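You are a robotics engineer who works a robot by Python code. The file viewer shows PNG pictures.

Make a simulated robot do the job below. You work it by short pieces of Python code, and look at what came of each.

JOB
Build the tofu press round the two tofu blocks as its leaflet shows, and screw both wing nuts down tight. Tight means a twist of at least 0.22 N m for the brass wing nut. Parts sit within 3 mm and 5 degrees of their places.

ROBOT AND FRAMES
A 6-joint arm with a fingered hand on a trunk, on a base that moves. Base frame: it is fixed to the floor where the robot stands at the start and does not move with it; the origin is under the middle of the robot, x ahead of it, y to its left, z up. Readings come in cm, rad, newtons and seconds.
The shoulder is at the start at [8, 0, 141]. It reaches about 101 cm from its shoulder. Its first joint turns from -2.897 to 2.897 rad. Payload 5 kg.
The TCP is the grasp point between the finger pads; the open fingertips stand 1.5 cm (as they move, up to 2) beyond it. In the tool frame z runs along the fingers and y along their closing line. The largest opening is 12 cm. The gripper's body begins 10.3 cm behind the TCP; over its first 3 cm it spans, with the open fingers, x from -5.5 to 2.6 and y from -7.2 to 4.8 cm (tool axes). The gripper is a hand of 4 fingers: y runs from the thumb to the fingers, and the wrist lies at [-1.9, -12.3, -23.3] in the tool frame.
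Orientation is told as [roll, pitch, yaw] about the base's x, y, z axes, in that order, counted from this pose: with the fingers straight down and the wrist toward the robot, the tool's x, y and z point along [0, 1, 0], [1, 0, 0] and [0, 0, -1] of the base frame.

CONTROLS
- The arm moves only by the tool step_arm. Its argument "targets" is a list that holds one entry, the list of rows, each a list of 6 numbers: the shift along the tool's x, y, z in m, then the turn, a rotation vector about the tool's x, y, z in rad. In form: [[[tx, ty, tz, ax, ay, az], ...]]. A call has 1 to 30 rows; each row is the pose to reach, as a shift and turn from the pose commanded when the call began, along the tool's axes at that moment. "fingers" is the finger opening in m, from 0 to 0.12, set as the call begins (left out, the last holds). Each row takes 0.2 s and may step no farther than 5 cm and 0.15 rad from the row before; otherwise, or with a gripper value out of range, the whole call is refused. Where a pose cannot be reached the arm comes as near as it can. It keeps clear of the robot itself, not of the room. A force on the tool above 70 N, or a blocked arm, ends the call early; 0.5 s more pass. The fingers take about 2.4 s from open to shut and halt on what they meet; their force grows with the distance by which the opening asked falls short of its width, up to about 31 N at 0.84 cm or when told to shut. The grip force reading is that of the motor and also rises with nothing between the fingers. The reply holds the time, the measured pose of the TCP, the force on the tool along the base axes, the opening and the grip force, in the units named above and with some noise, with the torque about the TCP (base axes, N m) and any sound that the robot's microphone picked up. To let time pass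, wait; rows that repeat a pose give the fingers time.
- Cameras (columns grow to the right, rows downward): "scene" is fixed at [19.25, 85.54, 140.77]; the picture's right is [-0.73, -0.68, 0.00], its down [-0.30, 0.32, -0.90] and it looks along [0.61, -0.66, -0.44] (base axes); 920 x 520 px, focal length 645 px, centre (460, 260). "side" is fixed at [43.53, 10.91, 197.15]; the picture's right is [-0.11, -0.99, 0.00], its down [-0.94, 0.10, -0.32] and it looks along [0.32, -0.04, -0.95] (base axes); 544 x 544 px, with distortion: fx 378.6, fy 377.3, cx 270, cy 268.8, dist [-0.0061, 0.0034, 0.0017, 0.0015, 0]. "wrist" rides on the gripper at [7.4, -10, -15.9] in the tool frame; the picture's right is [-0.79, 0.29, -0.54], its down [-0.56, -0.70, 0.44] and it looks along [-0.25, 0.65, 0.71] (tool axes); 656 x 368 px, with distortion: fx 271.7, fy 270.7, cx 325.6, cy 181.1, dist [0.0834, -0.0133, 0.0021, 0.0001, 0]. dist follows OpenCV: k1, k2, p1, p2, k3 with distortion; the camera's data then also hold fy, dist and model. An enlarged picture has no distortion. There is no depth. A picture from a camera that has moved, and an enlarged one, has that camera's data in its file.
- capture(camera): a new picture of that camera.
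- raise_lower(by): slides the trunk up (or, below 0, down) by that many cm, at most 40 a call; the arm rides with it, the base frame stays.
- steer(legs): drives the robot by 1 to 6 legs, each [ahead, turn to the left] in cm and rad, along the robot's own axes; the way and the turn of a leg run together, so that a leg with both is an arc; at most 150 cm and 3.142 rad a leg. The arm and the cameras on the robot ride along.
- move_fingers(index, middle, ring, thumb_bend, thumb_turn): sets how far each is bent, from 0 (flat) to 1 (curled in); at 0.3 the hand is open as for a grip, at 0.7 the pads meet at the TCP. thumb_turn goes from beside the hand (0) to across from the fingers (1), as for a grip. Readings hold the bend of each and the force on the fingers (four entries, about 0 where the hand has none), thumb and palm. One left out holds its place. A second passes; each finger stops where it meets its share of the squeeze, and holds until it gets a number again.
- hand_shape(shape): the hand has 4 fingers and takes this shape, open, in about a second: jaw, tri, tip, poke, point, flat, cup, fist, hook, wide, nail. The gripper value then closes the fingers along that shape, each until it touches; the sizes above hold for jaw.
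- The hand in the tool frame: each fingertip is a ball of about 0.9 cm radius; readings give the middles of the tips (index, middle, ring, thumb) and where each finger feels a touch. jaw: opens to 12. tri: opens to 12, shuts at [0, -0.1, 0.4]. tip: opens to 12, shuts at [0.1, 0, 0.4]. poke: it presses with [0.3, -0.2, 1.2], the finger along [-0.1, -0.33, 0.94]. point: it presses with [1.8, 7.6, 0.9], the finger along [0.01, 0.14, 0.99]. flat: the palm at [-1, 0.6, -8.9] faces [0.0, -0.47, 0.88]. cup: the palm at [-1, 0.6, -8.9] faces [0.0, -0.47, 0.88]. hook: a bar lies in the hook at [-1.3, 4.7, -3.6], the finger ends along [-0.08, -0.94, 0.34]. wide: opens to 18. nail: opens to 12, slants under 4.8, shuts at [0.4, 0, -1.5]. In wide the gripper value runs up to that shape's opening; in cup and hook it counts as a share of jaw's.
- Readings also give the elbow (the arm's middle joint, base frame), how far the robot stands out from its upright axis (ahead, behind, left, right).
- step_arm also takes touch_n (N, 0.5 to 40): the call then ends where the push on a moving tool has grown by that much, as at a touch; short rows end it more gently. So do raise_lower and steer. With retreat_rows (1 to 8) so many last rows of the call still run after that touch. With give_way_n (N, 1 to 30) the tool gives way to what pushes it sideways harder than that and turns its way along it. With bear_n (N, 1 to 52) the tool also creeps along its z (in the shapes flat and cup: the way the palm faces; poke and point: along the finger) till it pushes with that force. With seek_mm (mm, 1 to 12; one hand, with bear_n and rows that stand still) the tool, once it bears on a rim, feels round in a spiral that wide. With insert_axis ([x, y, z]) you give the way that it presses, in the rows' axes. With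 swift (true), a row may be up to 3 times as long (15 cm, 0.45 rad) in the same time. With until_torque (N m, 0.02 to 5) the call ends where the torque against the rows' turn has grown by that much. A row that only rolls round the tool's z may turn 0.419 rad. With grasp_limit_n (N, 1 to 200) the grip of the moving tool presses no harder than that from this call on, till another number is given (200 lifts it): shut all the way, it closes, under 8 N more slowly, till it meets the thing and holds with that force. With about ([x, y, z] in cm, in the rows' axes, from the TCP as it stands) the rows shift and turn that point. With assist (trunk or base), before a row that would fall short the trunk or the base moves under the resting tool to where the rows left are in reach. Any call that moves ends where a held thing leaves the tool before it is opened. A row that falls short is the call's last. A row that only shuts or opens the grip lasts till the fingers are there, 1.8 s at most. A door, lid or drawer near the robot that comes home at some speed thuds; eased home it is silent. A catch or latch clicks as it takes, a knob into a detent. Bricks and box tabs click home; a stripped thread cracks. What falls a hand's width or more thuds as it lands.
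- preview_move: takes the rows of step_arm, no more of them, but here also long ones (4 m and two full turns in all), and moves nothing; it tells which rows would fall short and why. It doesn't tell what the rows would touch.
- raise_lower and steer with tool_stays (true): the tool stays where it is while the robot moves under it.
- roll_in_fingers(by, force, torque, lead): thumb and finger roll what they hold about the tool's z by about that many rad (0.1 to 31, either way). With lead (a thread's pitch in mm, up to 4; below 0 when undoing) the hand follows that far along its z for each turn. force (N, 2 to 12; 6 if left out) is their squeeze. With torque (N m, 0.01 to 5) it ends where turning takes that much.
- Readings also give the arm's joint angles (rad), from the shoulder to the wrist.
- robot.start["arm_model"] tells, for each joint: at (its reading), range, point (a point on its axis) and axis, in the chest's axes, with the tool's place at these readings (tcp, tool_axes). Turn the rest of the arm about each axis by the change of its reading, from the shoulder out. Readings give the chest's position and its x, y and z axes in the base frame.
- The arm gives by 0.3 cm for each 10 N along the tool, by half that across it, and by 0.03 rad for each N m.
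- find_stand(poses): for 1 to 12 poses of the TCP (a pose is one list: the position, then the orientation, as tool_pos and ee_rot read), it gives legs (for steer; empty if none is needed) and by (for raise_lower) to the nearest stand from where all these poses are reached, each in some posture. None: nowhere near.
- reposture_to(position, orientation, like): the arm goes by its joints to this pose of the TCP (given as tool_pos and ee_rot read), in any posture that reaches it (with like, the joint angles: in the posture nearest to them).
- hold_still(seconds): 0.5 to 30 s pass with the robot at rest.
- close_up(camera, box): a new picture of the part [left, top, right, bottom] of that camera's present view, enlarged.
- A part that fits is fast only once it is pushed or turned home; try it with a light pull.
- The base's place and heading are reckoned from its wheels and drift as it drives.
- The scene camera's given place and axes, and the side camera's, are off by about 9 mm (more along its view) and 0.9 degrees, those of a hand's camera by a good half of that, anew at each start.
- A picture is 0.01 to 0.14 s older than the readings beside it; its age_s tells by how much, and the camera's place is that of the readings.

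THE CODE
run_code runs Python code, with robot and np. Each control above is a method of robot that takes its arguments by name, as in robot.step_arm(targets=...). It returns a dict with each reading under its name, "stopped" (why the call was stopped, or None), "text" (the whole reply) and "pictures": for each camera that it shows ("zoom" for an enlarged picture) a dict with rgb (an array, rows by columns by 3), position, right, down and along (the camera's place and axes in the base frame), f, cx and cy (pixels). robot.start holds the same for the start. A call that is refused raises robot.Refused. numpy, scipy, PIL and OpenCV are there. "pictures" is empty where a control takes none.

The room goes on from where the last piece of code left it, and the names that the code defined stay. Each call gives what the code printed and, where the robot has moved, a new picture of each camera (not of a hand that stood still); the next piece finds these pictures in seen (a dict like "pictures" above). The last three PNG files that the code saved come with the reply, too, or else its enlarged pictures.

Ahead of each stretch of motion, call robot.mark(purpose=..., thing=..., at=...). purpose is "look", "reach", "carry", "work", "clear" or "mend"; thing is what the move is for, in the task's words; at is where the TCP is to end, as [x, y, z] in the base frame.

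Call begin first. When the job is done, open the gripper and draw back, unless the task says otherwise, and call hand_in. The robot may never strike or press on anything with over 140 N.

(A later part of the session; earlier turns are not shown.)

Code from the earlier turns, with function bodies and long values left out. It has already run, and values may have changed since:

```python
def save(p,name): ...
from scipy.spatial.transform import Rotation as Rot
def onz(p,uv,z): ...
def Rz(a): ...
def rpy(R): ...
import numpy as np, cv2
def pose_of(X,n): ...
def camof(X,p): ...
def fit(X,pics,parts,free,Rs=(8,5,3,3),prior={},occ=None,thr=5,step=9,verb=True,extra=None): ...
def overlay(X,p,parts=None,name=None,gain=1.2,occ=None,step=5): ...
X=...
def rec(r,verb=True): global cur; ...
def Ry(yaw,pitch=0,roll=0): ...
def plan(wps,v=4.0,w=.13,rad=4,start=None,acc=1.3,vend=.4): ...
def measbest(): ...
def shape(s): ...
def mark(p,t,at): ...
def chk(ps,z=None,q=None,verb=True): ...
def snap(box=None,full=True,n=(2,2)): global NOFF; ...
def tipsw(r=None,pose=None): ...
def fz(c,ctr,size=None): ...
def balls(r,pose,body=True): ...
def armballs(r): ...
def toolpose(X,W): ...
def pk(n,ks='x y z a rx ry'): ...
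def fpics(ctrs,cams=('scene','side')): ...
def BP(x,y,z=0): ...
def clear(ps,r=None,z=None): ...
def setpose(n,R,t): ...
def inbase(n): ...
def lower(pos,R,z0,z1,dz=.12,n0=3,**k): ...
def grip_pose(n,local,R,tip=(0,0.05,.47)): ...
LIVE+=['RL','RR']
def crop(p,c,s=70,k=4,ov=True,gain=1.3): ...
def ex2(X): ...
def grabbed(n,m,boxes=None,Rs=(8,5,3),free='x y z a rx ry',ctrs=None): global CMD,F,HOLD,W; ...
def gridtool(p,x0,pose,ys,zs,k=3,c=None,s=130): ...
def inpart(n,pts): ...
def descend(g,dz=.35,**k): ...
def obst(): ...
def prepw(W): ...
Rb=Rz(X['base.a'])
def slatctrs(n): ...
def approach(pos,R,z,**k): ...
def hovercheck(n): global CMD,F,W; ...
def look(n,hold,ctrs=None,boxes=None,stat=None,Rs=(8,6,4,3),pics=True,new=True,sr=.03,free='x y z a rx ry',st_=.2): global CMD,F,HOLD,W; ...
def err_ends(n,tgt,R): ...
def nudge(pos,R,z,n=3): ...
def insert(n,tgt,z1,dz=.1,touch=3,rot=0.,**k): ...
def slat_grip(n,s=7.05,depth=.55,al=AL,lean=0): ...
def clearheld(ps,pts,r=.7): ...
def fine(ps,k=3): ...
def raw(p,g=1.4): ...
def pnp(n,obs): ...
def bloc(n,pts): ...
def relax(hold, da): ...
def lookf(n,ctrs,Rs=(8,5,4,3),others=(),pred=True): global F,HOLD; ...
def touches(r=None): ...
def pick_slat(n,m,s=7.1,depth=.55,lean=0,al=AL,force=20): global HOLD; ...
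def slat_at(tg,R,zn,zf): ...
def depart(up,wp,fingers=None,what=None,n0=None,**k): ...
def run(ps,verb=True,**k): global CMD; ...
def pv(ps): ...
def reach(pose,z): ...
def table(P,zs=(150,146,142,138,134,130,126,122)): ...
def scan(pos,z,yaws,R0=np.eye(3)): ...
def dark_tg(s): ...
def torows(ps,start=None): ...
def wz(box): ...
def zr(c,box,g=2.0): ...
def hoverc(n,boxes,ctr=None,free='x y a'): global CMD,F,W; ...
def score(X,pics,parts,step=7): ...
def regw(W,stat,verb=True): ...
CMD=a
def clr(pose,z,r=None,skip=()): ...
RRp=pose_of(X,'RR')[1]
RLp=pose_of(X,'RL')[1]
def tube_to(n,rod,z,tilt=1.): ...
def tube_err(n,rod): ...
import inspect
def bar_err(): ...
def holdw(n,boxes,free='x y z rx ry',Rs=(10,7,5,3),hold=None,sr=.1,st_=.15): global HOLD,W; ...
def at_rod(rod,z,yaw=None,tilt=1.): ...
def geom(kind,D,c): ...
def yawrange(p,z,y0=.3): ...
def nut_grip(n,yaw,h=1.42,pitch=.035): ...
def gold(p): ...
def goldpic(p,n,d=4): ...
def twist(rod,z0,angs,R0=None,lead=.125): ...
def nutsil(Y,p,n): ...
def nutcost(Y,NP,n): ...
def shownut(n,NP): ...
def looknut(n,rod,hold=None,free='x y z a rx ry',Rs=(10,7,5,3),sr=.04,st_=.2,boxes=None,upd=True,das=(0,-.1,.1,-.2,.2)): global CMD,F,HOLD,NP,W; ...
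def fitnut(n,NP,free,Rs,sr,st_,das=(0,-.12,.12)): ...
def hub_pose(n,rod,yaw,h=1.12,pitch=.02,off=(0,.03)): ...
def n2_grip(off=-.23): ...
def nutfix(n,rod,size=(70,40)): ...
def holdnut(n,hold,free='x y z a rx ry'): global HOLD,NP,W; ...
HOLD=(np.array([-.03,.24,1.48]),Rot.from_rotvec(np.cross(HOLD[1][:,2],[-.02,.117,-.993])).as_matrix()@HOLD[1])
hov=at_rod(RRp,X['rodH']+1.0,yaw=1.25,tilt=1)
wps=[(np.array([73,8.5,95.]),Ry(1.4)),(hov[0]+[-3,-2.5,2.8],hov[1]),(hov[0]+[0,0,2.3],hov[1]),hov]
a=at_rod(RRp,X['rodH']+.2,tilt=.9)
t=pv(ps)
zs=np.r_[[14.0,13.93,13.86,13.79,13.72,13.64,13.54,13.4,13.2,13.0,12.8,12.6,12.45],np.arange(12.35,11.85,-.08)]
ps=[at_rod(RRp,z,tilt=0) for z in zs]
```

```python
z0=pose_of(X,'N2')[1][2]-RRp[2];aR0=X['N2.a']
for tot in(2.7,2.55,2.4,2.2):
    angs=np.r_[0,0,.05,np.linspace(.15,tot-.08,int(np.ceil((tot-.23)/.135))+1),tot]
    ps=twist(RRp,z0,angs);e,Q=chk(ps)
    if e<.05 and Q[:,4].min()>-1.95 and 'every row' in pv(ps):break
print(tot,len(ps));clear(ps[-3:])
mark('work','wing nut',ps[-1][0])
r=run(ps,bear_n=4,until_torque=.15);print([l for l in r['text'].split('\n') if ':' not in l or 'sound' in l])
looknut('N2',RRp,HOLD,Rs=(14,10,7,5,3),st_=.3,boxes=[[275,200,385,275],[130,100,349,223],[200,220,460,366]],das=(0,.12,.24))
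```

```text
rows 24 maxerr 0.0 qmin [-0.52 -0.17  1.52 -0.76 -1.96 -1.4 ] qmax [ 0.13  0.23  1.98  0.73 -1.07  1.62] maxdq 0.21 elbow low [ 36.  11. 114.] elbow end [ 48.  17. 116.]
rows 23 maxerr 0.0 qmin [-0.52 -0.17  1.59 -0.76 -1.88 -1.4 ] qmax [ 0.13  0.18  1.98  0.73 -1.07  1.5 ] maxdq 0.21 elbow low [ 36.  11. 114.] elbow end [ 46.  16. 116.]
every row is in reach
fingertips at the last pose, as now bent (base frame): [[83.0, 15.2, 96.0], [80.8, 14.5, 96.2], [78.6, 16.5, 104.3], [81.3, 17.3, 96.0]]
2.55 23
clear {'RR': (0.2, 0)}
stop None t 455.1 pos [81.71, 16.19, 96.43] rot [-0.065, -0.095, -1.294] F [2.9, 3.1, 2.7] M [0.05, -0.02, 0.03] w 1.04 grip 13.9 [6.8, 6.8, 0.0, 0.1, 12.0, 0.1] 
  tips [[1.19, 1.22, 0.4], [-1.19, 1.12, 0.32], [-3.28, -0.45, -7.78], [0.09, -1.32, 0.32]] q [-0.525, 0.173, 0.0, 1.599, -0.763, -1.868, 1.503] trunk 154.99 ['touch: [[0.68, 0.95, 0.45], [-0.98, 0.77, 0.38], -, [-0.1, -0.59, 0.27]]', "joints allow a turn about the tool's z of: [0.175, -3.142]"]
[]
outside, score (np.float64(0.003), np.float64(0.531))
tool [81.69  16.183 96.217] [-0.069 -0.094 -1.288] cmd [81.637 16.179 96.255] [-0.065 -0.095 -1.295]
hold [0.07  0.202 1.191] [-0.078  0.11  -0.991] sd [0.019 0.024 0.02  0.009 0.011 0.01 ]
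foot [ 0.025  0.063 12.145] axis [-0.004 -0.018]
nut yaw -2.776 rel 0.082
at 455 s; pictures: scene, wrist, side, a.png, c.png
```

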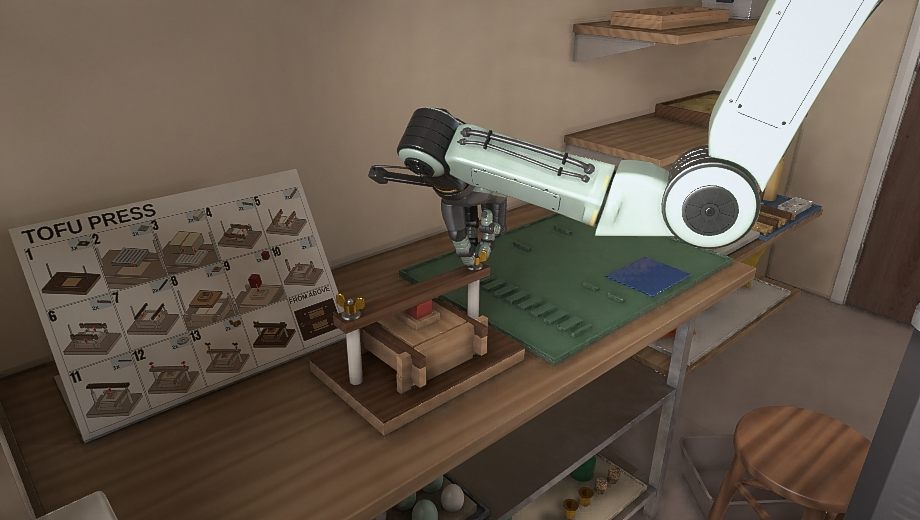

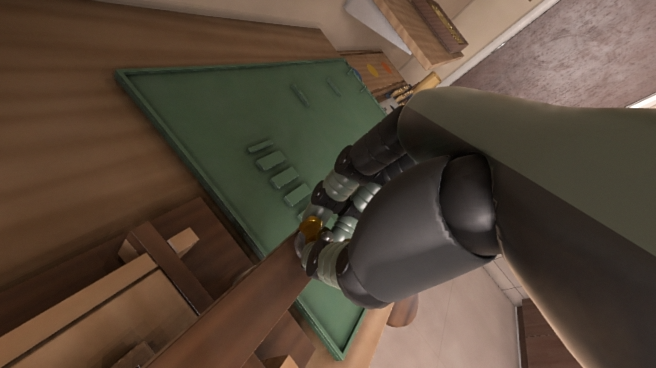

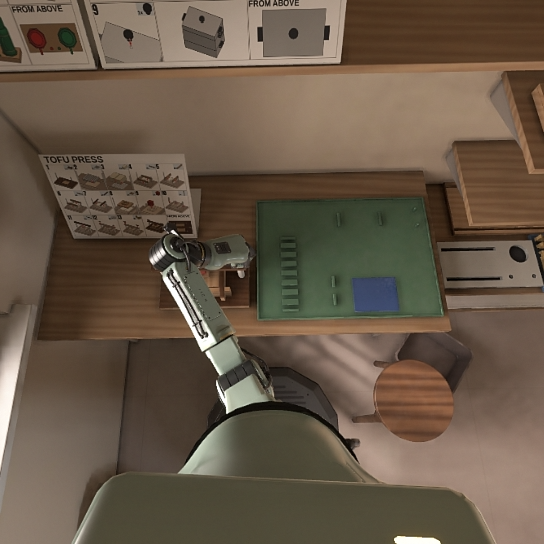

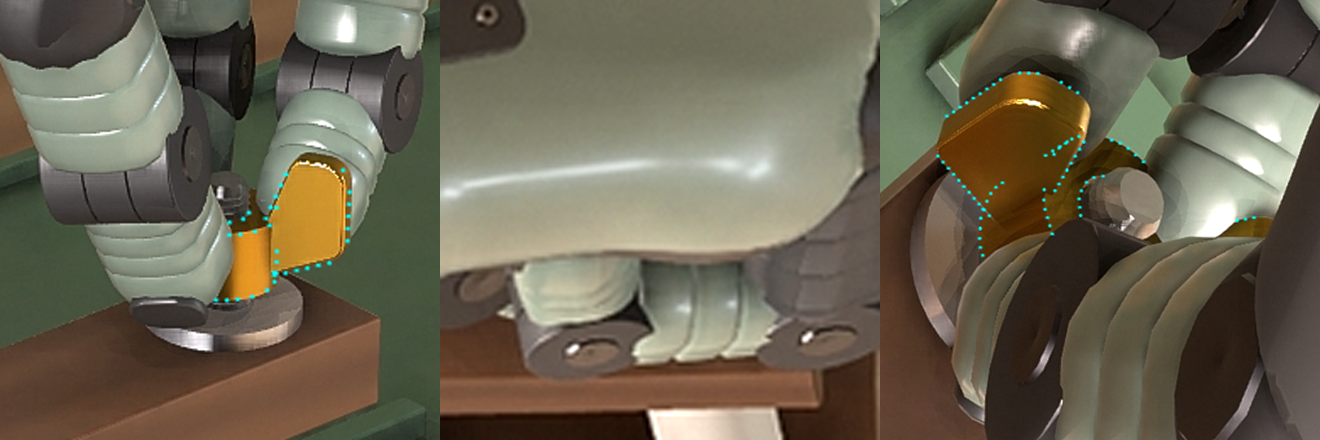

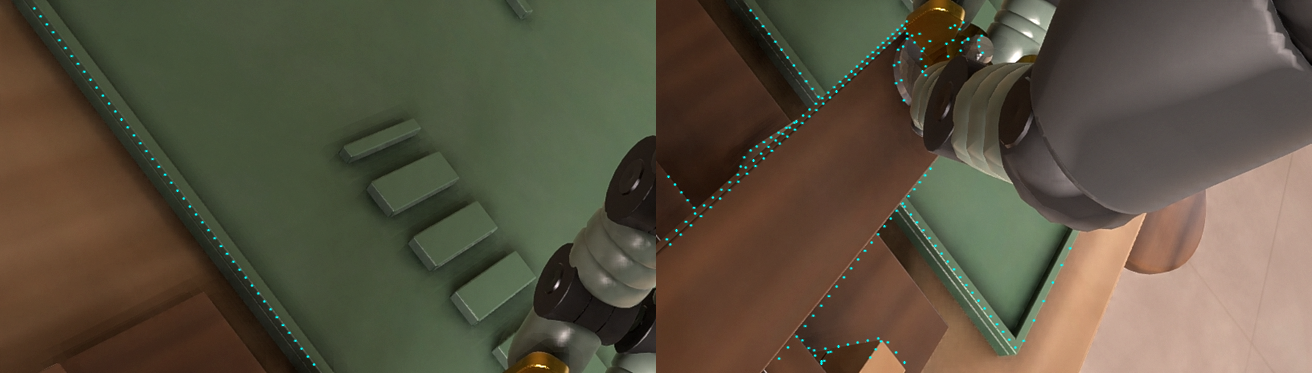

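```python
c=CMD
top=(RRp+[-.5,0,19.5],Ry(0.1))
ps=plan([(c[0]+[0,0,3.8],Rz(.08)@c[1]),top],v=3,w=.14,rad=.8);print(len(ps),[p[0].round(1) for p in ps[:4]]);chk(ps);t=pv(ps);assert 'every row' in t
mark('clear','wing nut',top[0]);run([CMD],fingers=.022);run(ps)
mark('reach','wing nut',RRp+[0,0,15]);shape('poke')
F=fpics([BP(0,0,3),RRp+[0,0,4],RLp+[0,0,4]]);Y=dict(X)
sd=fit(Y,F,['base'],pk('base','x y a'),Rs=(5,3,3),step=6);print('base moved',[round(Y[k]-X[k],4) for k in pk('base','x y a')])
NPR=nutfix('N2',RRp);NPL=nutfix('N1',RLp)
save(raw(fz('scene',RRp+[0,0,17],200),1.3),'a.png');save(overlay(X,F[0],step=10),'b.png')
```

```text
13 [array([81.7, 16.2, 97.4]), array([81.7, 16.2, 99.5]), array([ 81.6,  16.1, 100.2]), array([ 81.6,  16.1, 100.5])]
rows 13 maxerr 0.0 qmin [-0.53 -0.09  1.64 -0.78 -1.88 -0.06] qmax [-0.13  0.17  2.11  0.04 -1.37  1.46] maxdq 0.17 elbow low [ 36.  12. 114.] elbow end [ 37.  12. 114.]
every row is in reach
fingertips at the last pose, as now bent (base frame): [[82.2, 17.0, 102.0], [82.5, 14.6, 102.1], [81.0, 12.3, 110.2], [79.9, 15.7, 102.1]]
stop None t 457.5 pos [81.68, 16.17, 96.47] rot [-0.065, -0.095, -1.294] F [-0.2, 0.1, -0.1] M [0.0, 0.02, 0.0] w 2.28 grip 0.1 [0.0, 0.1, 0.0, 0.0, 0.0, 0.1] 
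  tips [[1.13, 1.84, 0.43], [-1.1, 1.91, 0.38], [-3.33, -0.79, -6.8], [-0.02, -2.0, 0.23]] q [-0.525, 0.175, 0.0, 1.597, -0.763, -1.868, 1.503] trunk 155.02 ['mean force: [1.23, 1.11, 0.18]', "joints allow a turn about the tool's z of: [0.175, -3.142]"]
stop None t 460.4 pos [81.21, 15.71, 102.48] rot [-0.002, 0.005, 0.092] F [0.3, 0.2, 0.1] M [0.0, 0.02, 0.03] w 2.43 grip 0.1 [0.0, 0.0, 0.0, 0.0, 0.0, 0.1] 
  tips [[1.17, 2.05, 0.41], [-1.14, 2.03, 0.44], [-3.2, -0.84, -6.58], [0.04, -2.05, 0.34]] q [-0.14, -0.077, 0.0, 2.11, 0.031, -1.395, -0.049] trunk 155.02 ["joints allow a turn about the tool's z of: [1.396, -1.571]"]
stop None t 462.0 pos [81.19, 15.71, 102.49] rot [0.0, 0.003, 0.089] F [-0.1, -0.6, 0.0] M [0.0, -0.01, -0.01] w 0.03 grip 0.1 [0.1, 0.1, 0.0, 0.1, 0.0, 0.1] 
  tips [[0.24, 0.69, 0.56], [-1.23, -0.35, -4.89], [-3.36, -0.81, -6.06], [1.29, -0.15, -4.37]] q [-0.14, -0.077, 0.0, 2.112, 0.03, -1.395, -0.045] trunk 155.02 []
n 853 med 0.37 inl 0.85
base moved [np.float64(-0.0014), np.float64(-0.0191), np.float64(0.0002)]
outside, score (np.float64(0.002), np.float64(0.535))
N2 foot [-0.007 -0.007 12.184] yaw 0.352 sd [0.022 0.024 0.02  0.019]
outside, score (np.float64(0.017), np.float64(0.563))
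N1 foot [ 0.004 -0.01  12.199] yaw 0.446 sd [0.018 0.013 0.016 0.011]
at 462 s; pictures: scene, wrist, side, a.png, b.png
```

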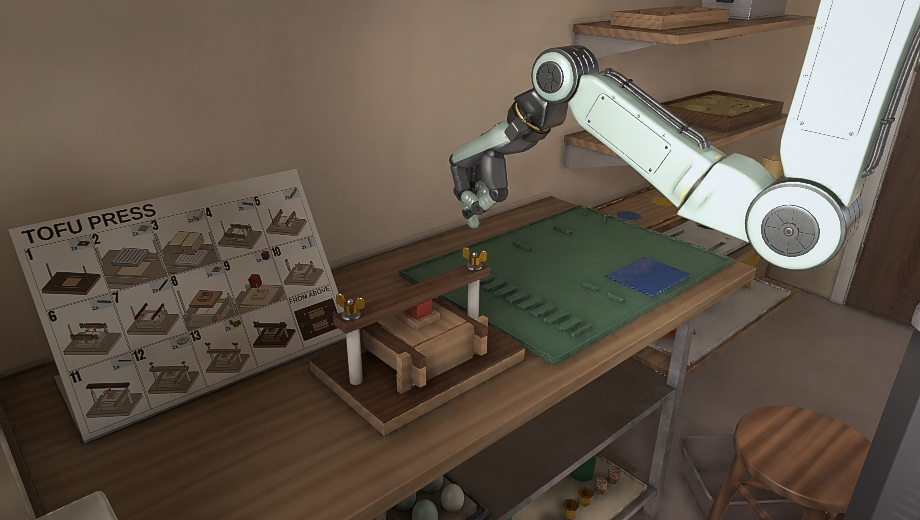

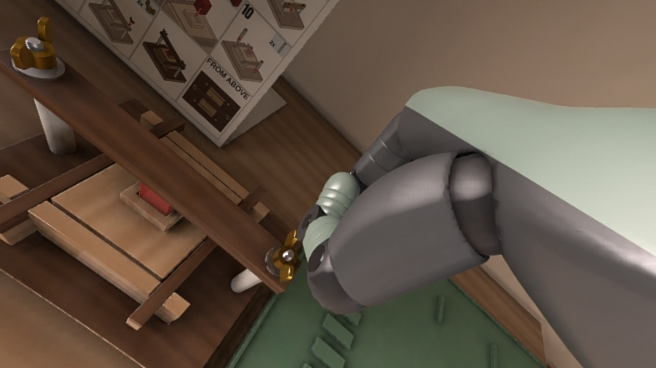

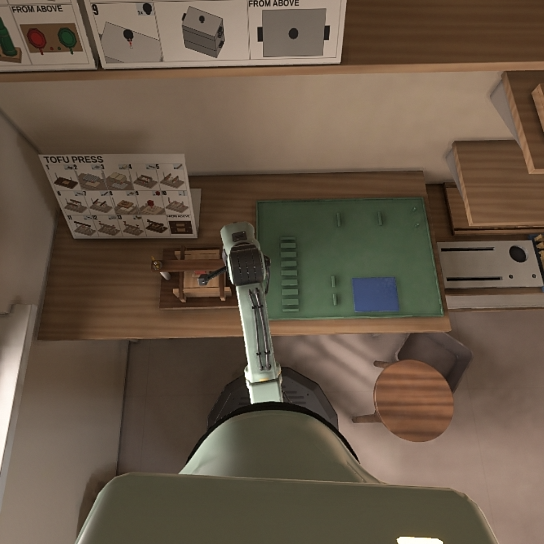

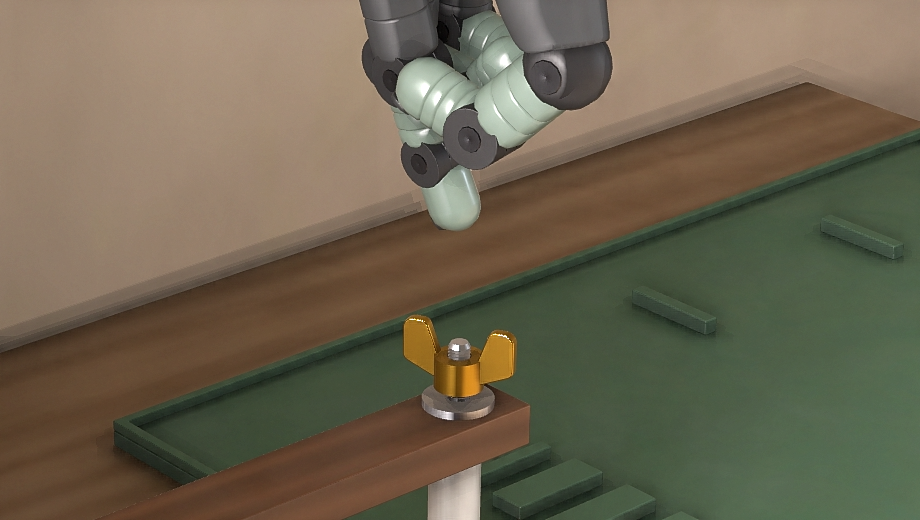

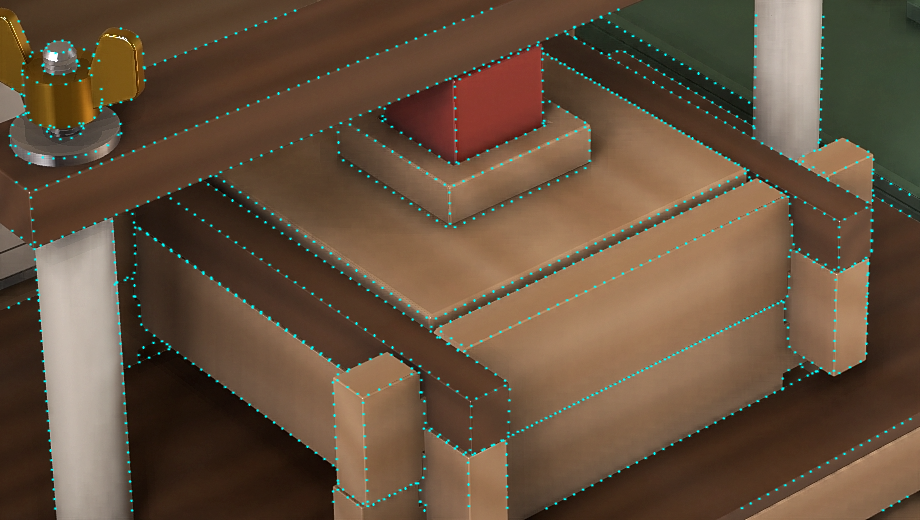

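```python
TIP=np.array(cur['fingertips'][0]);print(TIP)
W=prepw(snap([[0,20,219,143],[60,150,320,296],[180,200,400,323]]));regw(W,[m for m in LIVE if m!='tray']);tp=toolpose(X,W);print(tp[0],rpy(tp[1]),CMD[0]);CMD=tp
RS=Rz(.1)@Rot.from_rotvec([0,-.12,0]).as_matrix()@Ry(0);print(RS@np.array([-.1,-.33,.94]))
def tip_at(rod,th,z,r=2.0,R=None):
    R=RS if R is None else R
    return (rod+[r*np.cos(th),r*np.sin(th),z]-R@TIP,R)
def stir(rod,th0,dth,z0,lead,n=12,r=2.0,h=1.85,R=None):
    k=int(np.ceil(dth/(2*np.pi)*n));return [tip_at(rod,th0-dth*i/k,z0+h-lead*dth*i/k/2/np.pi,r,R) for i in range(1,k+1)]
zR=pose_of(X,'N2')[1][2]-RRp[2];th=X['N2.a']%np.pi+np.pi/2
e0=tip_at(RRp,th,zR+1.85)
ps=plan([(e0[0]+[0,0,2.2],RS),e0],v=1.5,w=.06,rad=.8,vend=.5);print(len(ps))
dth=th+.6+2*np.pi*1+np.pi*0;dth+=2*np.pi*(dth<9)*.5
ps2=stir(RRp,th,dth,zR,.14);print(dth,len(ps2));t=pv(ps+ps2);assert 'every row' in t
run(ps)
W=prepw(snap([[0,20,219,143],[60,150,320,296],[180,200,400,323]]));regw(W,[m for m in LIVE if m!='tray']);tp=toolpose(X,W);print(tp[0],rpy(tp[1]),CMD[0]);CMD=tp
print('tip',tipsw(pose=CMD)[0]-RRp);save(raw(fz('scene',RRp+[0,0,14],110),1.3),'a.png')
```

```text
[0.24 0.69 0.56]
reg 0.592 [np.float64(0.054), np.float64(-0.067), np.float64(0.04), np.float64(-0.001), np.float64(0.0), np.float64(0.002)]
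[ 81.052  15.704 102.396] [-0.     0.005  0.088] [ 81.241  15.816 102.403]
[-0.204 -0.121 -0.973]
5
11.947840235280019 23
every row is in reach
fingertips at the last pose, as now bent (base frame): [[80.2, 17.0, 96.6], [78.6, 15.3, 101.9], [78.3, 13.2, 103.0], [78.7, 17.7, 101.5]]
stop None t 463.5 pos [80.44, 17.37, 97.34] rot [-0.003, -0.12, 0.107] F [0.2, -0.3, 0.4] M [-0.02, -0.01, -0.02] w 0.03 grip 0.1 [0.1, 0.0, 0.0, 0.0, 0.1, 0.1] 
  tips [[0.37, 0.1, 0.46], [-1.14, -0.38, -5.52], [-3.32, -0.88, -6.5], [0.79, -0.44, -4.89]] q [-0.185, -0.202, 0.0, 2.025, 0.016, -1.058, -0.024] trunk 155.02 ["joints allow a turn about the tool's z of: [1.745, -1.92]"]
reg 0.551 [np.float64(0.02), np.float64(0.013), np.float64(-0.079), np.float64(-0.002), np.float64(0.0), np.float64(0.001)]
[80.415 17.399 97.299] [-0.002 -0.118  0.106] [80.327 17.38  97.411]
tip [-1.213  1.966 13.95 ]
at 464 s; pictures: scene, wrist, side, a.png
```

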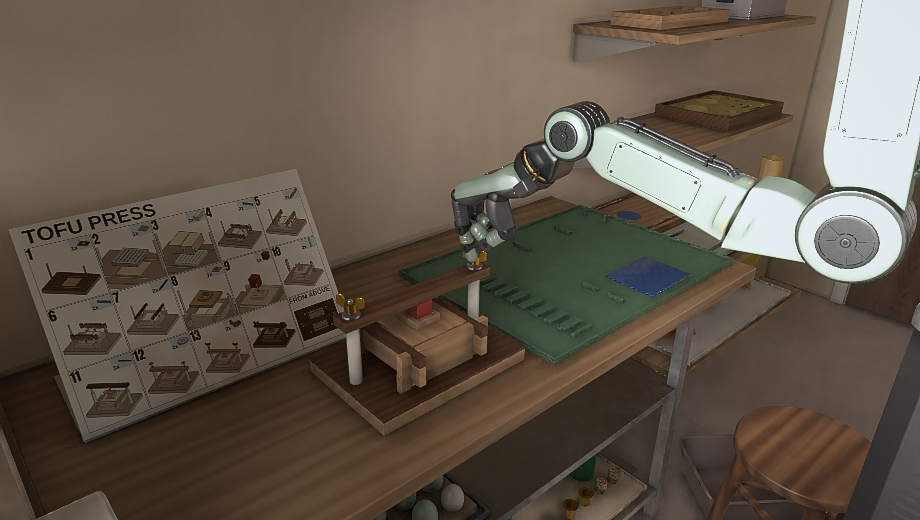

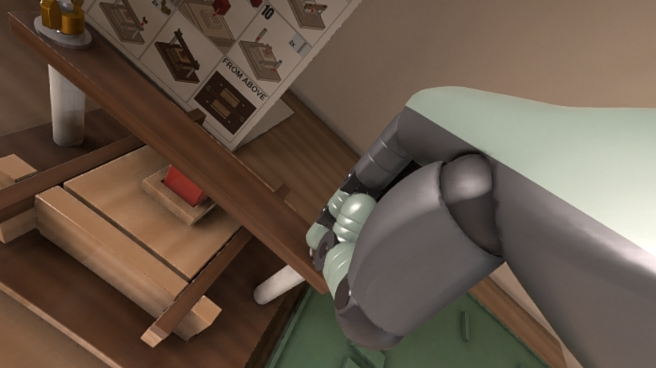

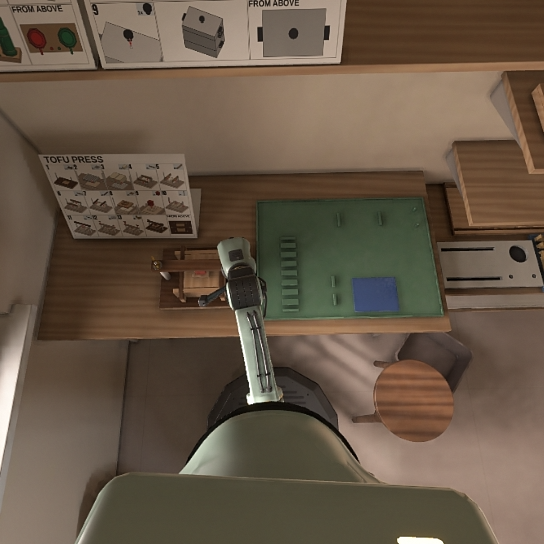

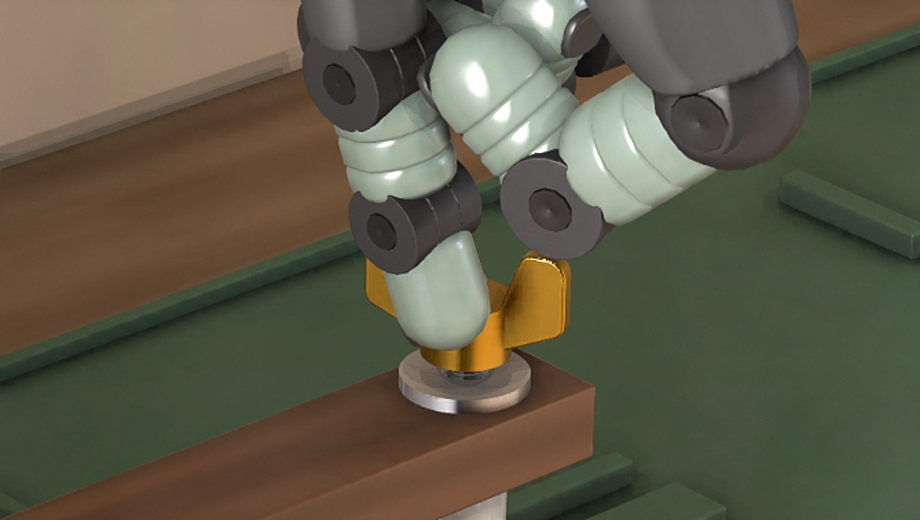

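```python
TIP=np.array(cur['fingertips'][0]);th=2.1
dth=th+.6+2*np.pi+1.6
ps2=stir(RRp,th,dth,zR,.14);print(dth,len(ps2));chk(ps2);t=pv(ps2);assert 'every row' in t
mark('work','wing nut',ps2[-1][0])
r=run(ps2);thR=th-dth
NPR=nutfix('N2',RRp);print('tip',tipsw(pose=measbest())[0]-RRp,'finger angle',thR%(2*np.pi))
shownut('N2',NPR);save(raw(fz('scene',RRp+[0,0,14],110),1.3),'b.png')
```

```text
10.583185307179585 21
rows 21 maxerr 0.0 qmin [-0.18 -0.22  1.95  0.01 -1.07 -0.16] qmax [-0.05 -0.13  2.04  0.12 -1.05 -0.02] maxdq 0.04 elbow low [ 35.  11. 114.] elbow end [ 32.  12. 114.]
every row is in reach
fingertips at the last pose, as now bent (base frame): [[80.6, 14.2, 96.8], [79.5, 12.6, 102.6], [79.1, 10.3, 103.6], [79.4, 14.5, 102.0]]
stop None t 468.2 pos [80.52, 13.67, 97.07] rot [0.005, -0.127, 0.096] F [1.4, -1.2, -0.2] M [0.0, -0.01, -0.02] w 0.03 grip 0.1 [1.9, 0.0, 0.1, 0.0, 0.0, 0.0] 
  tips [[0.26, 0.17, 0.37], [-1.14, -0.38, -5.52], [-3.32, -0.88, -6.5], [0.79, -0.44, -4.89]] q [-0.063, -0.209, 0.0, 2.023, 0.11, -1.049, -0.15] trunk 155.02 ['touch: [[0.99, -0.06, 0.28], -, -, -]', "joints allow a turn about the tool's z of: [1.745, -1.745]"]
outside, score (np.float64(0.001), np.float64(0.651))
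N2 foot [-0.001 -0.005 11.989] yaw 0.473 sd [0.021 0.022 0.02  0.025]
tip [-1.238 -1.877 13.873] finger angle 4.083185307179587
at 469 s; pictures: scene, wrist, side, a.png, b.png
```

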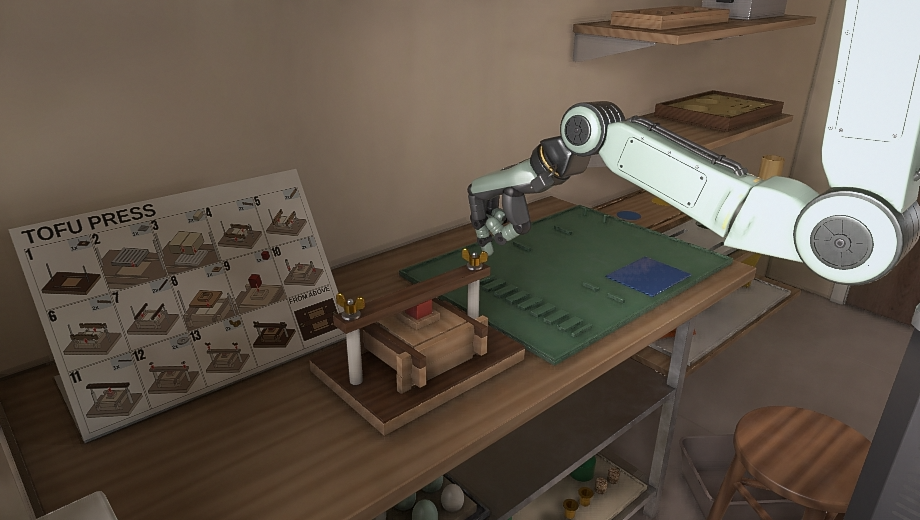

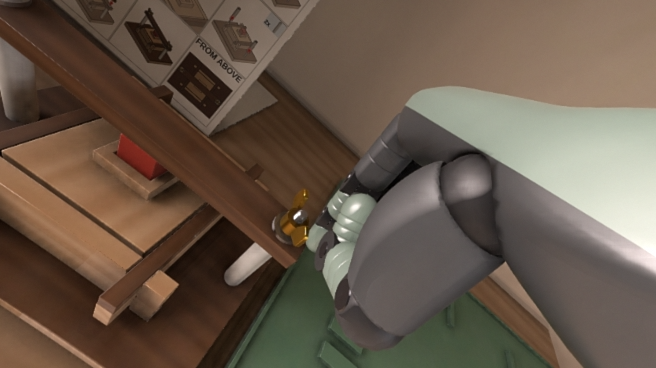

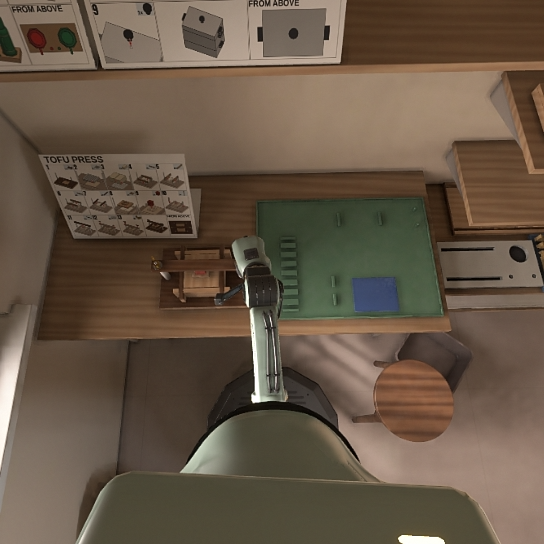

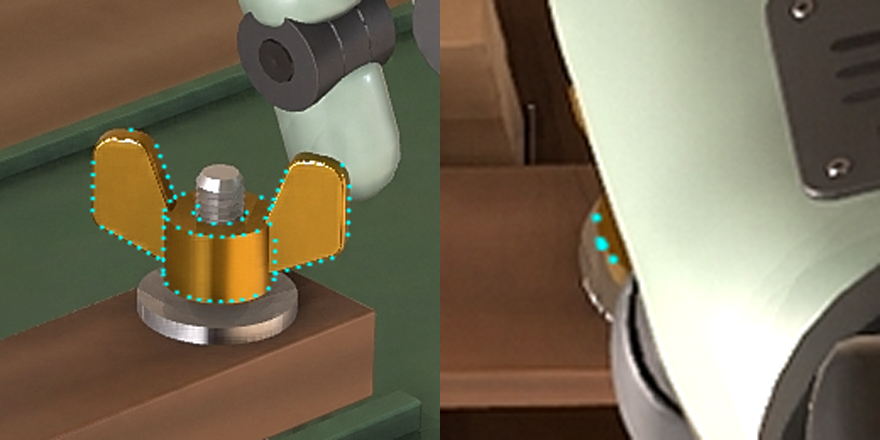

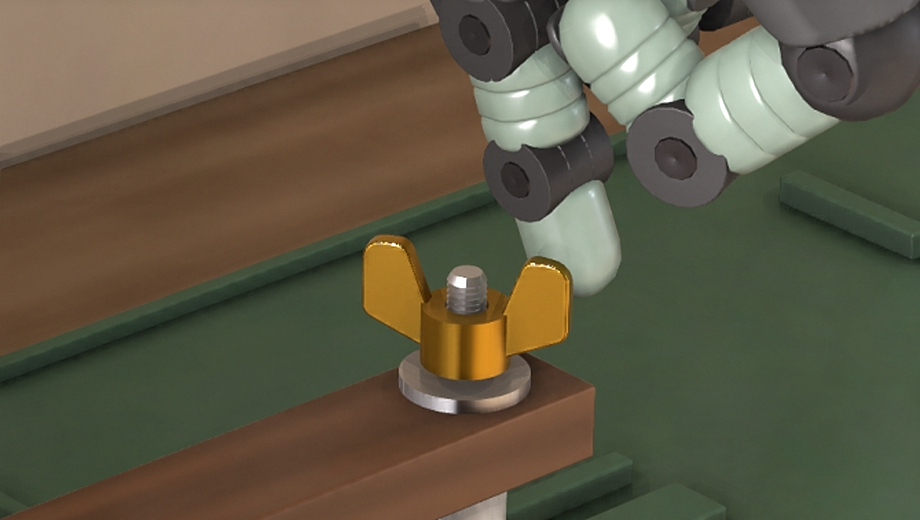

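```python
QP=[[0,40,219,163],[60,150,320,296],[160,180,380,303]]
def regp(boxes=None):
    global W,CMD
    W=prepw(snap(boxes or QP));regw(W,[m for m in LIVE if m!='tray'],False);tp=toolpose(X,W);print('tool-cmd',tp[0]-CMD[0]);return tp
tp=regp();t_=tipsw(pose=tp)[0]-RRp;print(t_,np.hypot(*t_[:2]))
CMD=(CMD[0]+.5*(tp[0]-CMD[0]),CMD[1])
zR=pose_of(X,'N2')[1][2]-RRp[2];dth=2.45*2*np.pi
ps2=stir(RRp,thR,dth,zR,.125,r=1.92);print(len(ps2));t=pv(ps2);assert 'every row' in t
mark('work','wing nut',ps2[-1][0])
r=run(ps2);thR-=dth
NPR=nutfix('N2',RRp);print('tip',tipsw(pose=measbest())[0]-RRp,'finger angle',thR%(2*np.pi))
shownut('N2',NPR);save(raw(fz('scene',RRp+[0,0,12],80),1.3),'b.png')
```

```text
tool-cmd [ 0.019 -0.098  0.024]
[-1.085 -1.817 13.922] 2.11682208891757
30
every row is in reach
fingertips at the last pose, as now bent (base frame): [[82.1, 17.6, 96.7], [81.3, 16.0, 102.4], [80.9, 13.8, 103.3], [81.2, 17.9, 101.8]]
stop None t 475.2 pos [82.13, 17.26, 96.97] rot [0.004, -0.124, 0.095] F [-0.9, 1.5, 0.7] M [0.02, -0.02, -0.01] w 0.03 grip 0.1 [1.7, 0.1, 0.0, 0.1, 0.1, 0.0] 
  tips [[0.42, -0.21, 0.36], [-1.14, -0.38, -5.52], [-3.32, -0.88, -6.5], [0.79, -0.44, -4.89]] q [-0.175, -0.164, 0.0, 1.977, 0.021, -1.044, -0.024] trunk 154.92 ['touch: [[-0.42, 0.15, 0.29], -, -, -]', "joints allow a turn about the tool's z of: [1.745, -1.92]"]
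outside, score (np.float64(0.243), np.float64(0.281))
N2 foot [ 0.     0.    12.194] yaw 1.51 sd [0.027 0.028 0.035 0.053]
tip [ 0.226  1.873 13.554] finger angle 1.2557519189487714
at 475 s; pictures: scene, wrist, side, a.png, b.png
```

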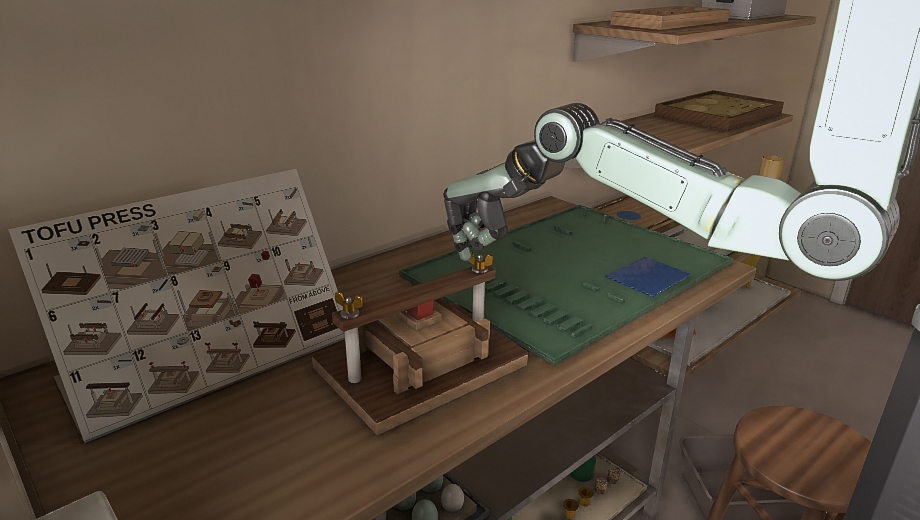

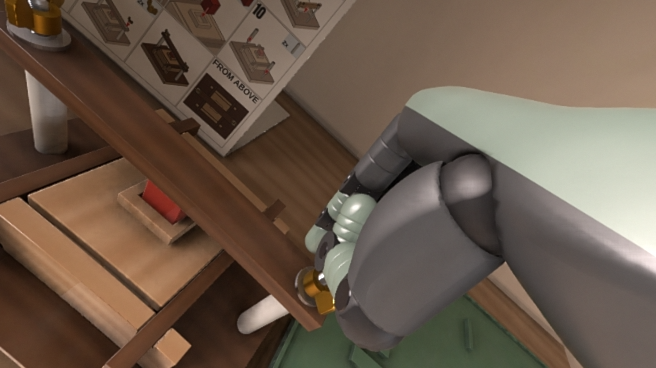

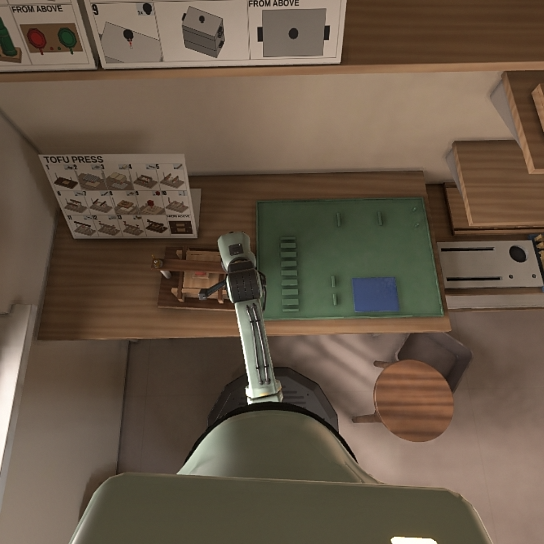

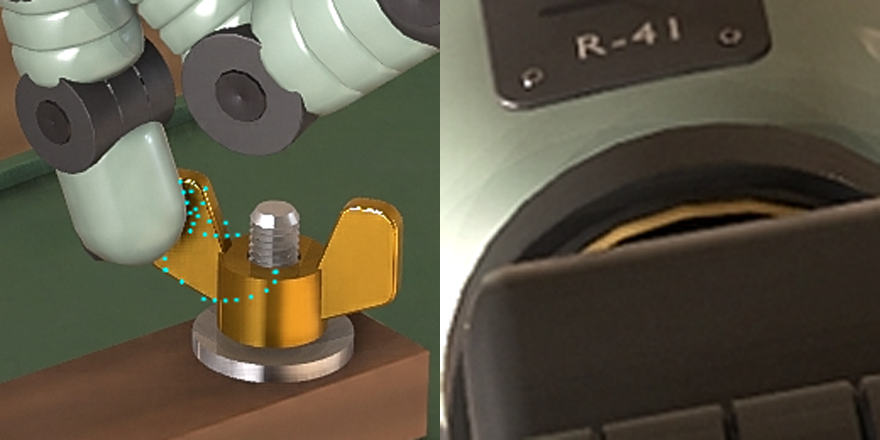

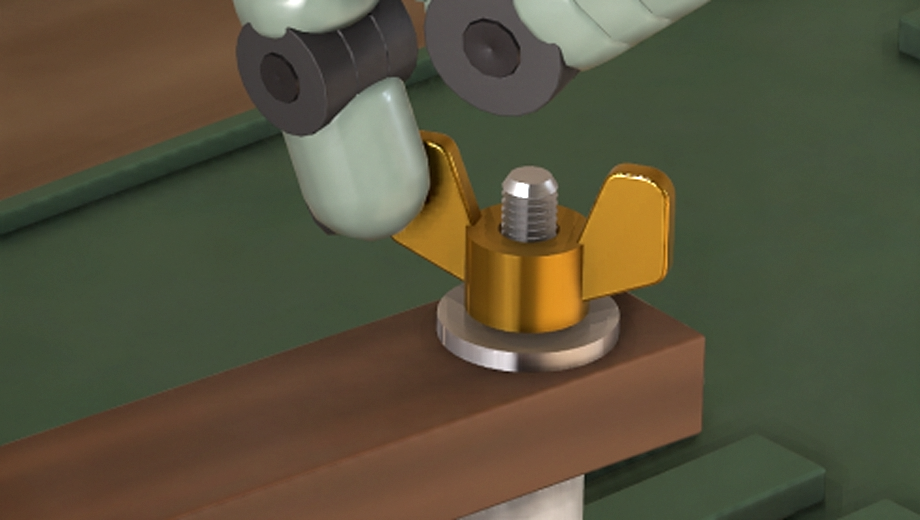

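```python
GROUP=['G','RB','L','A1','A2','B1','B2','C1','C2','T1','T2','D1','D2','BAR','U1','U2','W1','W2','N1','N2','RL','RR']
def shift_group(Y,dx,dy,da):
    c=np.array([Y['base.x'],Y['base.y']]);M=Rz(da)[:2,:2]
    for n in GROUP+['base']:
        p=M@(np.array([Y[n+'.x'],Y[n+'.y']])-c)+c+[dx,dy];Y[n+'.x'],Y[n+'.y']=p;Y[n+'.a']+=da
X['N2.z']-=.4
Xold=dict(X)
S=dict(robot.close_up(camera='scene',box=[290,240,550,440])['pictures']['zoom'],cam='scene');Sd=dict(robot.close_up(camera='side',box=[145,215,275,345])['pictures']['zoom'],cam='side')
for p in(S,Sd):p['tips']=balls(cur,CMD)+armballs(cur);p['parts']=list(LIVE)
save(overlay(X,S,step=10),'a.png');save(overlay(X,Sd,step=10),'b.png')
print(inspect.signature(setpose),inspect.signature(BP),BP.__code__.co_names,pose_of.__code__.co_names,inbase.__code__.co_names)
print(pose_of(X,'N2'),pose_of(X,'BAR'))
```

```text
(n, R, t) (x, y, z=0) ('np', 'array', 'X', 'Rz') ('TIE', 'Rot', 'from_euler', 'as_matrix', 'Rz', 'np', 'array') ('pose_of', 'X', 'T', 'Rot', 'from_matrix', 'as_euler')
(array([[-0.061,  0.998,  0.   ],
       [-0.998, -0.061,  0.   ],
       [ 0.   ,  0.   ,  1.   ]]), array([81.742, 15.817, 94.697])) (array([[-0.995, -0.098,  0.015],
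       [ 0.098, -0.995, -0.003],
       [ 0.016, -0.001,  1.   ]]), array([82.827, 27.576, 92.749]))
at 475 s; pictures: a.png, b.png
```

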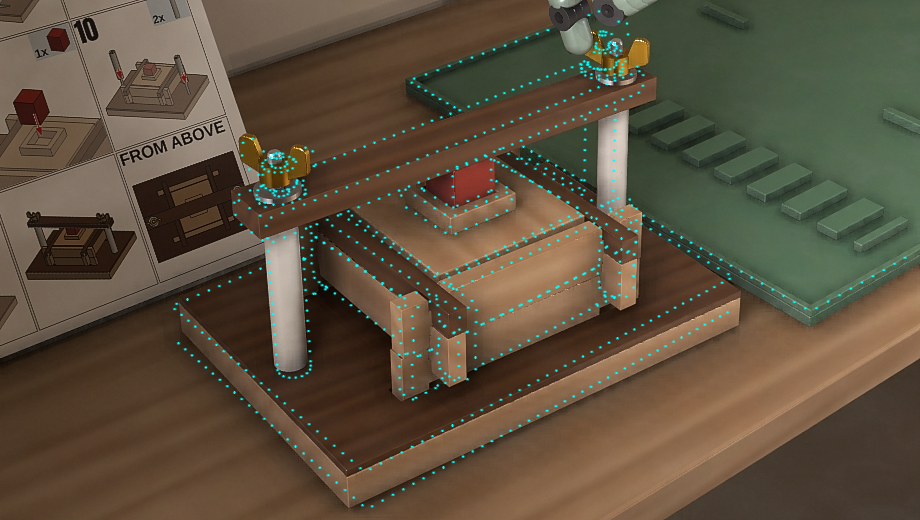

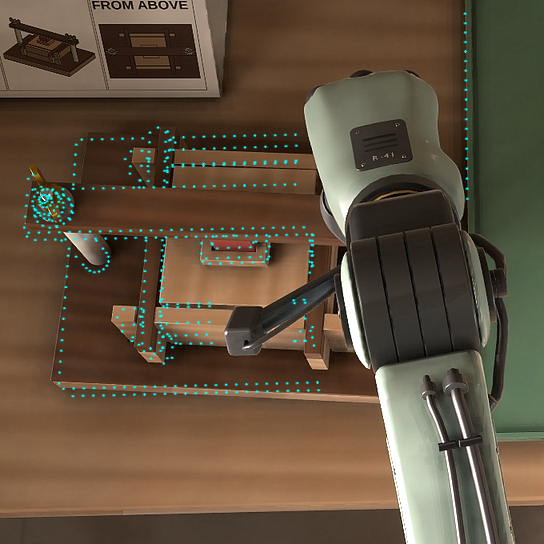

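```python
Sc,Sdc=camof(X,S),camof(X,Sd);zb=X['base.z']
c1=onz(Sc,(347,477),zb);c2=onz(Sc,(739,293),zb);print(c1,c2)
a_new=np.arctan2(*(c1-c2)[[1,0]])-np.pi/2;cn=(c1+c2)/2+Rz(a_new)@[X['bL']/2,0,0];print(a_new,cn)
shift_group(X,cn[0]-X['base.x'],cn[1]-X['base.y'],a_new-X['base.a'])
def refit_group(pics,Rs=(6,4,3)):
    Y=dict(X);fit(Y,pics,['base'],pk('base','x y a'),Rs=Rs,step=6)
    d=[Y[k]-X[k] for k in pk('base','x y a')];shift_group(X,*d);print('group moved',np.round(d,4))
def newrods():
    global RLp,RRp,Rb
    RLp=pose_of(X,'RL')[1];RRp=pose_of(X,'RR')[1];Rb=Rz(X['base.a'])
refit_group([S,Sd],(10,7,4,3))
F=fpics([BP(-8,10,0),BP(-8,-10,0),BP(0,10,6),BP(0,-10,6),BP(8,12,0)])
refit_group(F+[S,Sd],(4,3));newrods()
print('base',X['base.x']-Xold['base.x'],X['base.y']-Xold['base.y'],X['base.a']-Xold['base.a'],RRp,RLp)
for n in['RL','RR','BAR','D1','D2','L','RB','U1','U2','B1','B2','C1','C2','A1','A2']:
    Y=dict(X)
    try:sd=fit(Y,F+[S,Sd],[n],pk(n,'x y z'),Rs=(5,3,3),step=6,verb=False,prior={k:(Y[k],.15) for k in pk(n,'x y z')});print(n,(Rb.T@(pose_of(Y,n)[1]-pose_of(X,n)[1])).round(2),np.array(list(sd.values())).round(2))
    except Exception as e:print(n,'-')
save(overlay(X,S,step=10),'a.png')
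X['N2.a']=.7;NPR=nutfix('N2',RRp);NPL=nutfix('N1',RLp);save(overlay(X,NPR[0],parts=['N2'],step=6),'b.png')
print('tip',tipsw(pose=measbest())[0]-RRp)
```

```text
[74.597 43.376 82.903] [70.247 15.722 82.903]
-0.15602692277069474 [82.304 27.994 82.903]
n 379 med 0.3 inl 0.97
group moved [ 0.179 -0.427 -0.012]
n 1902 med 0.26 inl 0.86
group moved [-0.001  0.007 -0.001]
base -0.3780326016364768 0.007509025139373904 -0.07428607040741085 [80.494 15.939 82.903] [84.458 39.237 82.903]
RL [0.03 0.   0.  ] [0.04 0.03 0.05]
RR [ 0.    0.01 -0.  ] [0.09 0.11 0.09]
BAR [ 0.07 -0.06 -0.01] [0.01 0.01 0.01]
D1 [ 0.03 -0.    0.01] [0.03 0.03 0.03]
D2 [ 0.03 -0.03 -0.01] [0.02 0.01 0.01]
L [ 0.12 -0.07  0.02] [0.01 0.01 0.01]
RB [ 0.15 -0.08 -0.03] [0.03 0.02 0.03]
U1 [0.01 0.03 0.  ] [0.1  0.11 0.15]
U2 [ 0.06 -0.08  0.05] [0.02 0.01 0.02]
B1 [0.01 0.02 0.02] [0.03 0.04 0.04]
B2 [ 0.06 -0.    0.02] [0.02 0.02 0.02]
C1 [ 0.07 -0.03  0.  ] [0.02 0.02 0.05]
C2 [ 0.06 -0.02 -0.02] [0.01 0.01 0.01]
A1 [ 0.05 -0.01 -0.02] [0.05 0.04 0.04]
A2 [ 0.04 -0.01 -0.01] [0.02 0.02 0.02]
outside, score (np.float64(0.002), np.float64(0.621))
N2 foot [-0.002 -0.002 11.87 ] yaw 0.414 sd [0.022 0.024 0.02  0.023]
outside, score (np.float64(0.026), np.float64(0.581))
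N1 foot [ 0.007 -0.005 12.197] yaw 0.369 sd [0.018 0.013 0.016 0.009]
tip [ 1.473  1.75  13.554]
at 475 s; pictures: a.png, b.png
```

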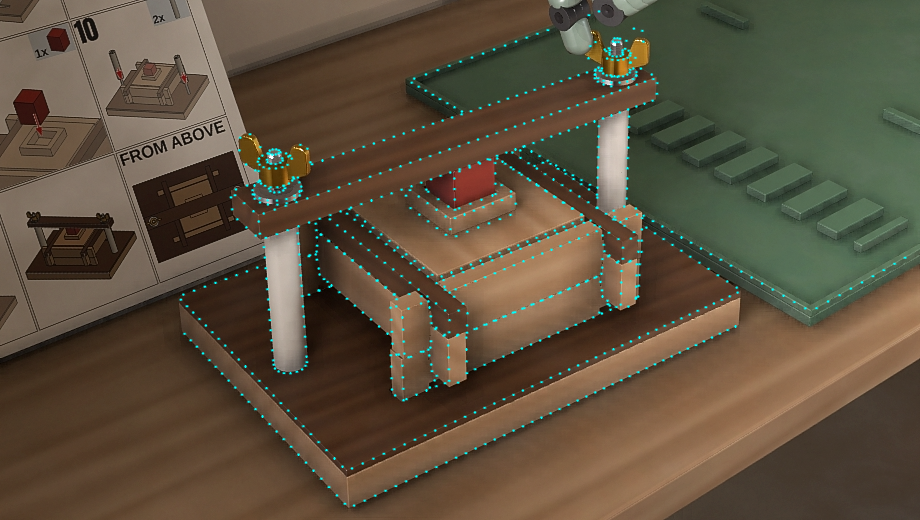

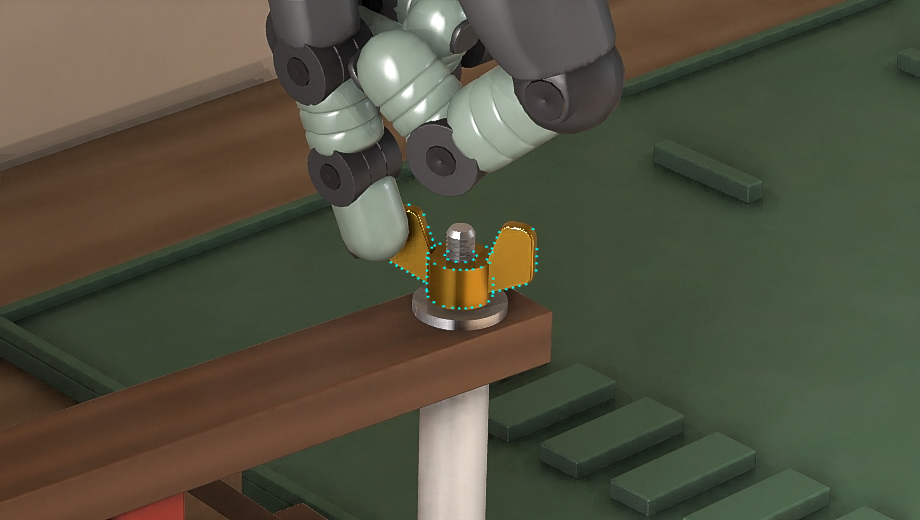

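```python
tp=regp();CMD=tp;TIP=np.array([.34,0.0,.38]);t_=tipsw(pose=tp)[0]-RRp;print(t_,np.hypot(*t_[:2]))
tn_=CMD[0]+CMD[1]@TIP-RRp;thR=np.arctan2(tn_[1],tn_[0]);print('nominal',tn_,thR,np.hypot(*tn_[:2]))
zR=pose_of(X,'N2')[1][2]-RRp[2];dth=2*np.pi
ps2=stir(RRp,thR,dth,zR,.125,r=2.2,h=1.7,n=16);print(len(ps2),ps2[0][0]-CMD[0]);chk(ps2);t=pv(ps2);assert 'every row' in t
mark('work','wing nut',ps2[-1][0])
r=run(ps2,touch_n=5)
def status(n,rodname,pic=True):
    global F
    F=fpics([BP(-8,10,0),BP(-8,-10,0)]);refit_group(F,(10,6,4,3));newrods();rod=pose_of(X,rodname)[1]
    NP_=nutfix(n,rod);tn_=CMD[0]+CMD[1]@TIP-rod;th=np.arctan2(tn_[1],tn_[0]);print('finger angle',round(th,2),'r',round(np.hypot(*tn_[:2]),2),'z',round(tn_[2],2))
    if pic:save(overlay(X,NP_[0],parts=[n],step=6,gain=1.3),'a.png')
    return th
thR=status('N2','RR')
```

```text
tool-cmd [-0.132  0.086  0.084]
[ 1.389  1.809 13.68 ] 2.2806867528384096
nominal [ 1.607  1.749 13.686] 0.8277715935035225 2.375268815947476
16 [ 0.391 -0.821 -0.122]
rows 16 maxerr 0.01 qmin [-0.19 -0.27  1.97  0.01 -1.05 -0.18] qmax [-0.04 -0.16  2.06  0.13 -1.03 -0.01] maxdq 0.04 elbow low [ 34.  12. 114.] elbow end [ 33.  11. 114.]
every row is in reach
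fingertips at the last pose, as now bent (base frame): [[82.2, 17.5, 96.3], [81.2, 15.9, 102.1], [80.8, 13.7, 103.1], [81.1, 17.8, 101.5]]
stop None t 481.1 pos [82.13, 17.23, 96.62] rot [0.0, -0.119, 0.098] F [-0.3, 0.7, 0.4] M [0.01, 0.03, 0.04] w 0.03 grip 0.1 [1.3, 0.1, 0.0, 0.0, 0.0, 0.0] 
  tips [[0.32, 0.04, 0.41], [-1.14, -0.38, -5.52], [-3.32, -0.88, -6.5], [0.79, -0.44, -4.89]] q [-0.178, -0.164, 0.0, 1.97, 0.016, -1.042, -0.023] trunk 154.98 ['touch: [[-0.37, 0.24, 0.38], -, -, -]', "joints allow a turn about the tool's z of: [1.745, -1.92]"]
n 867 med 0.2 inl 0.82
group moved [0.001 0.004 0.   ]
outside, score (np.float64(0.003), np.float64(0.583))
N2 foot [-0.004 -0.004 11.805] yaw 0.354 sd [0.022 0.024 0.02  0.022]
finger angle 0.83 r 2.2 z 13.44
at 481 s; pictures: scene, wrist, side, a.png
```

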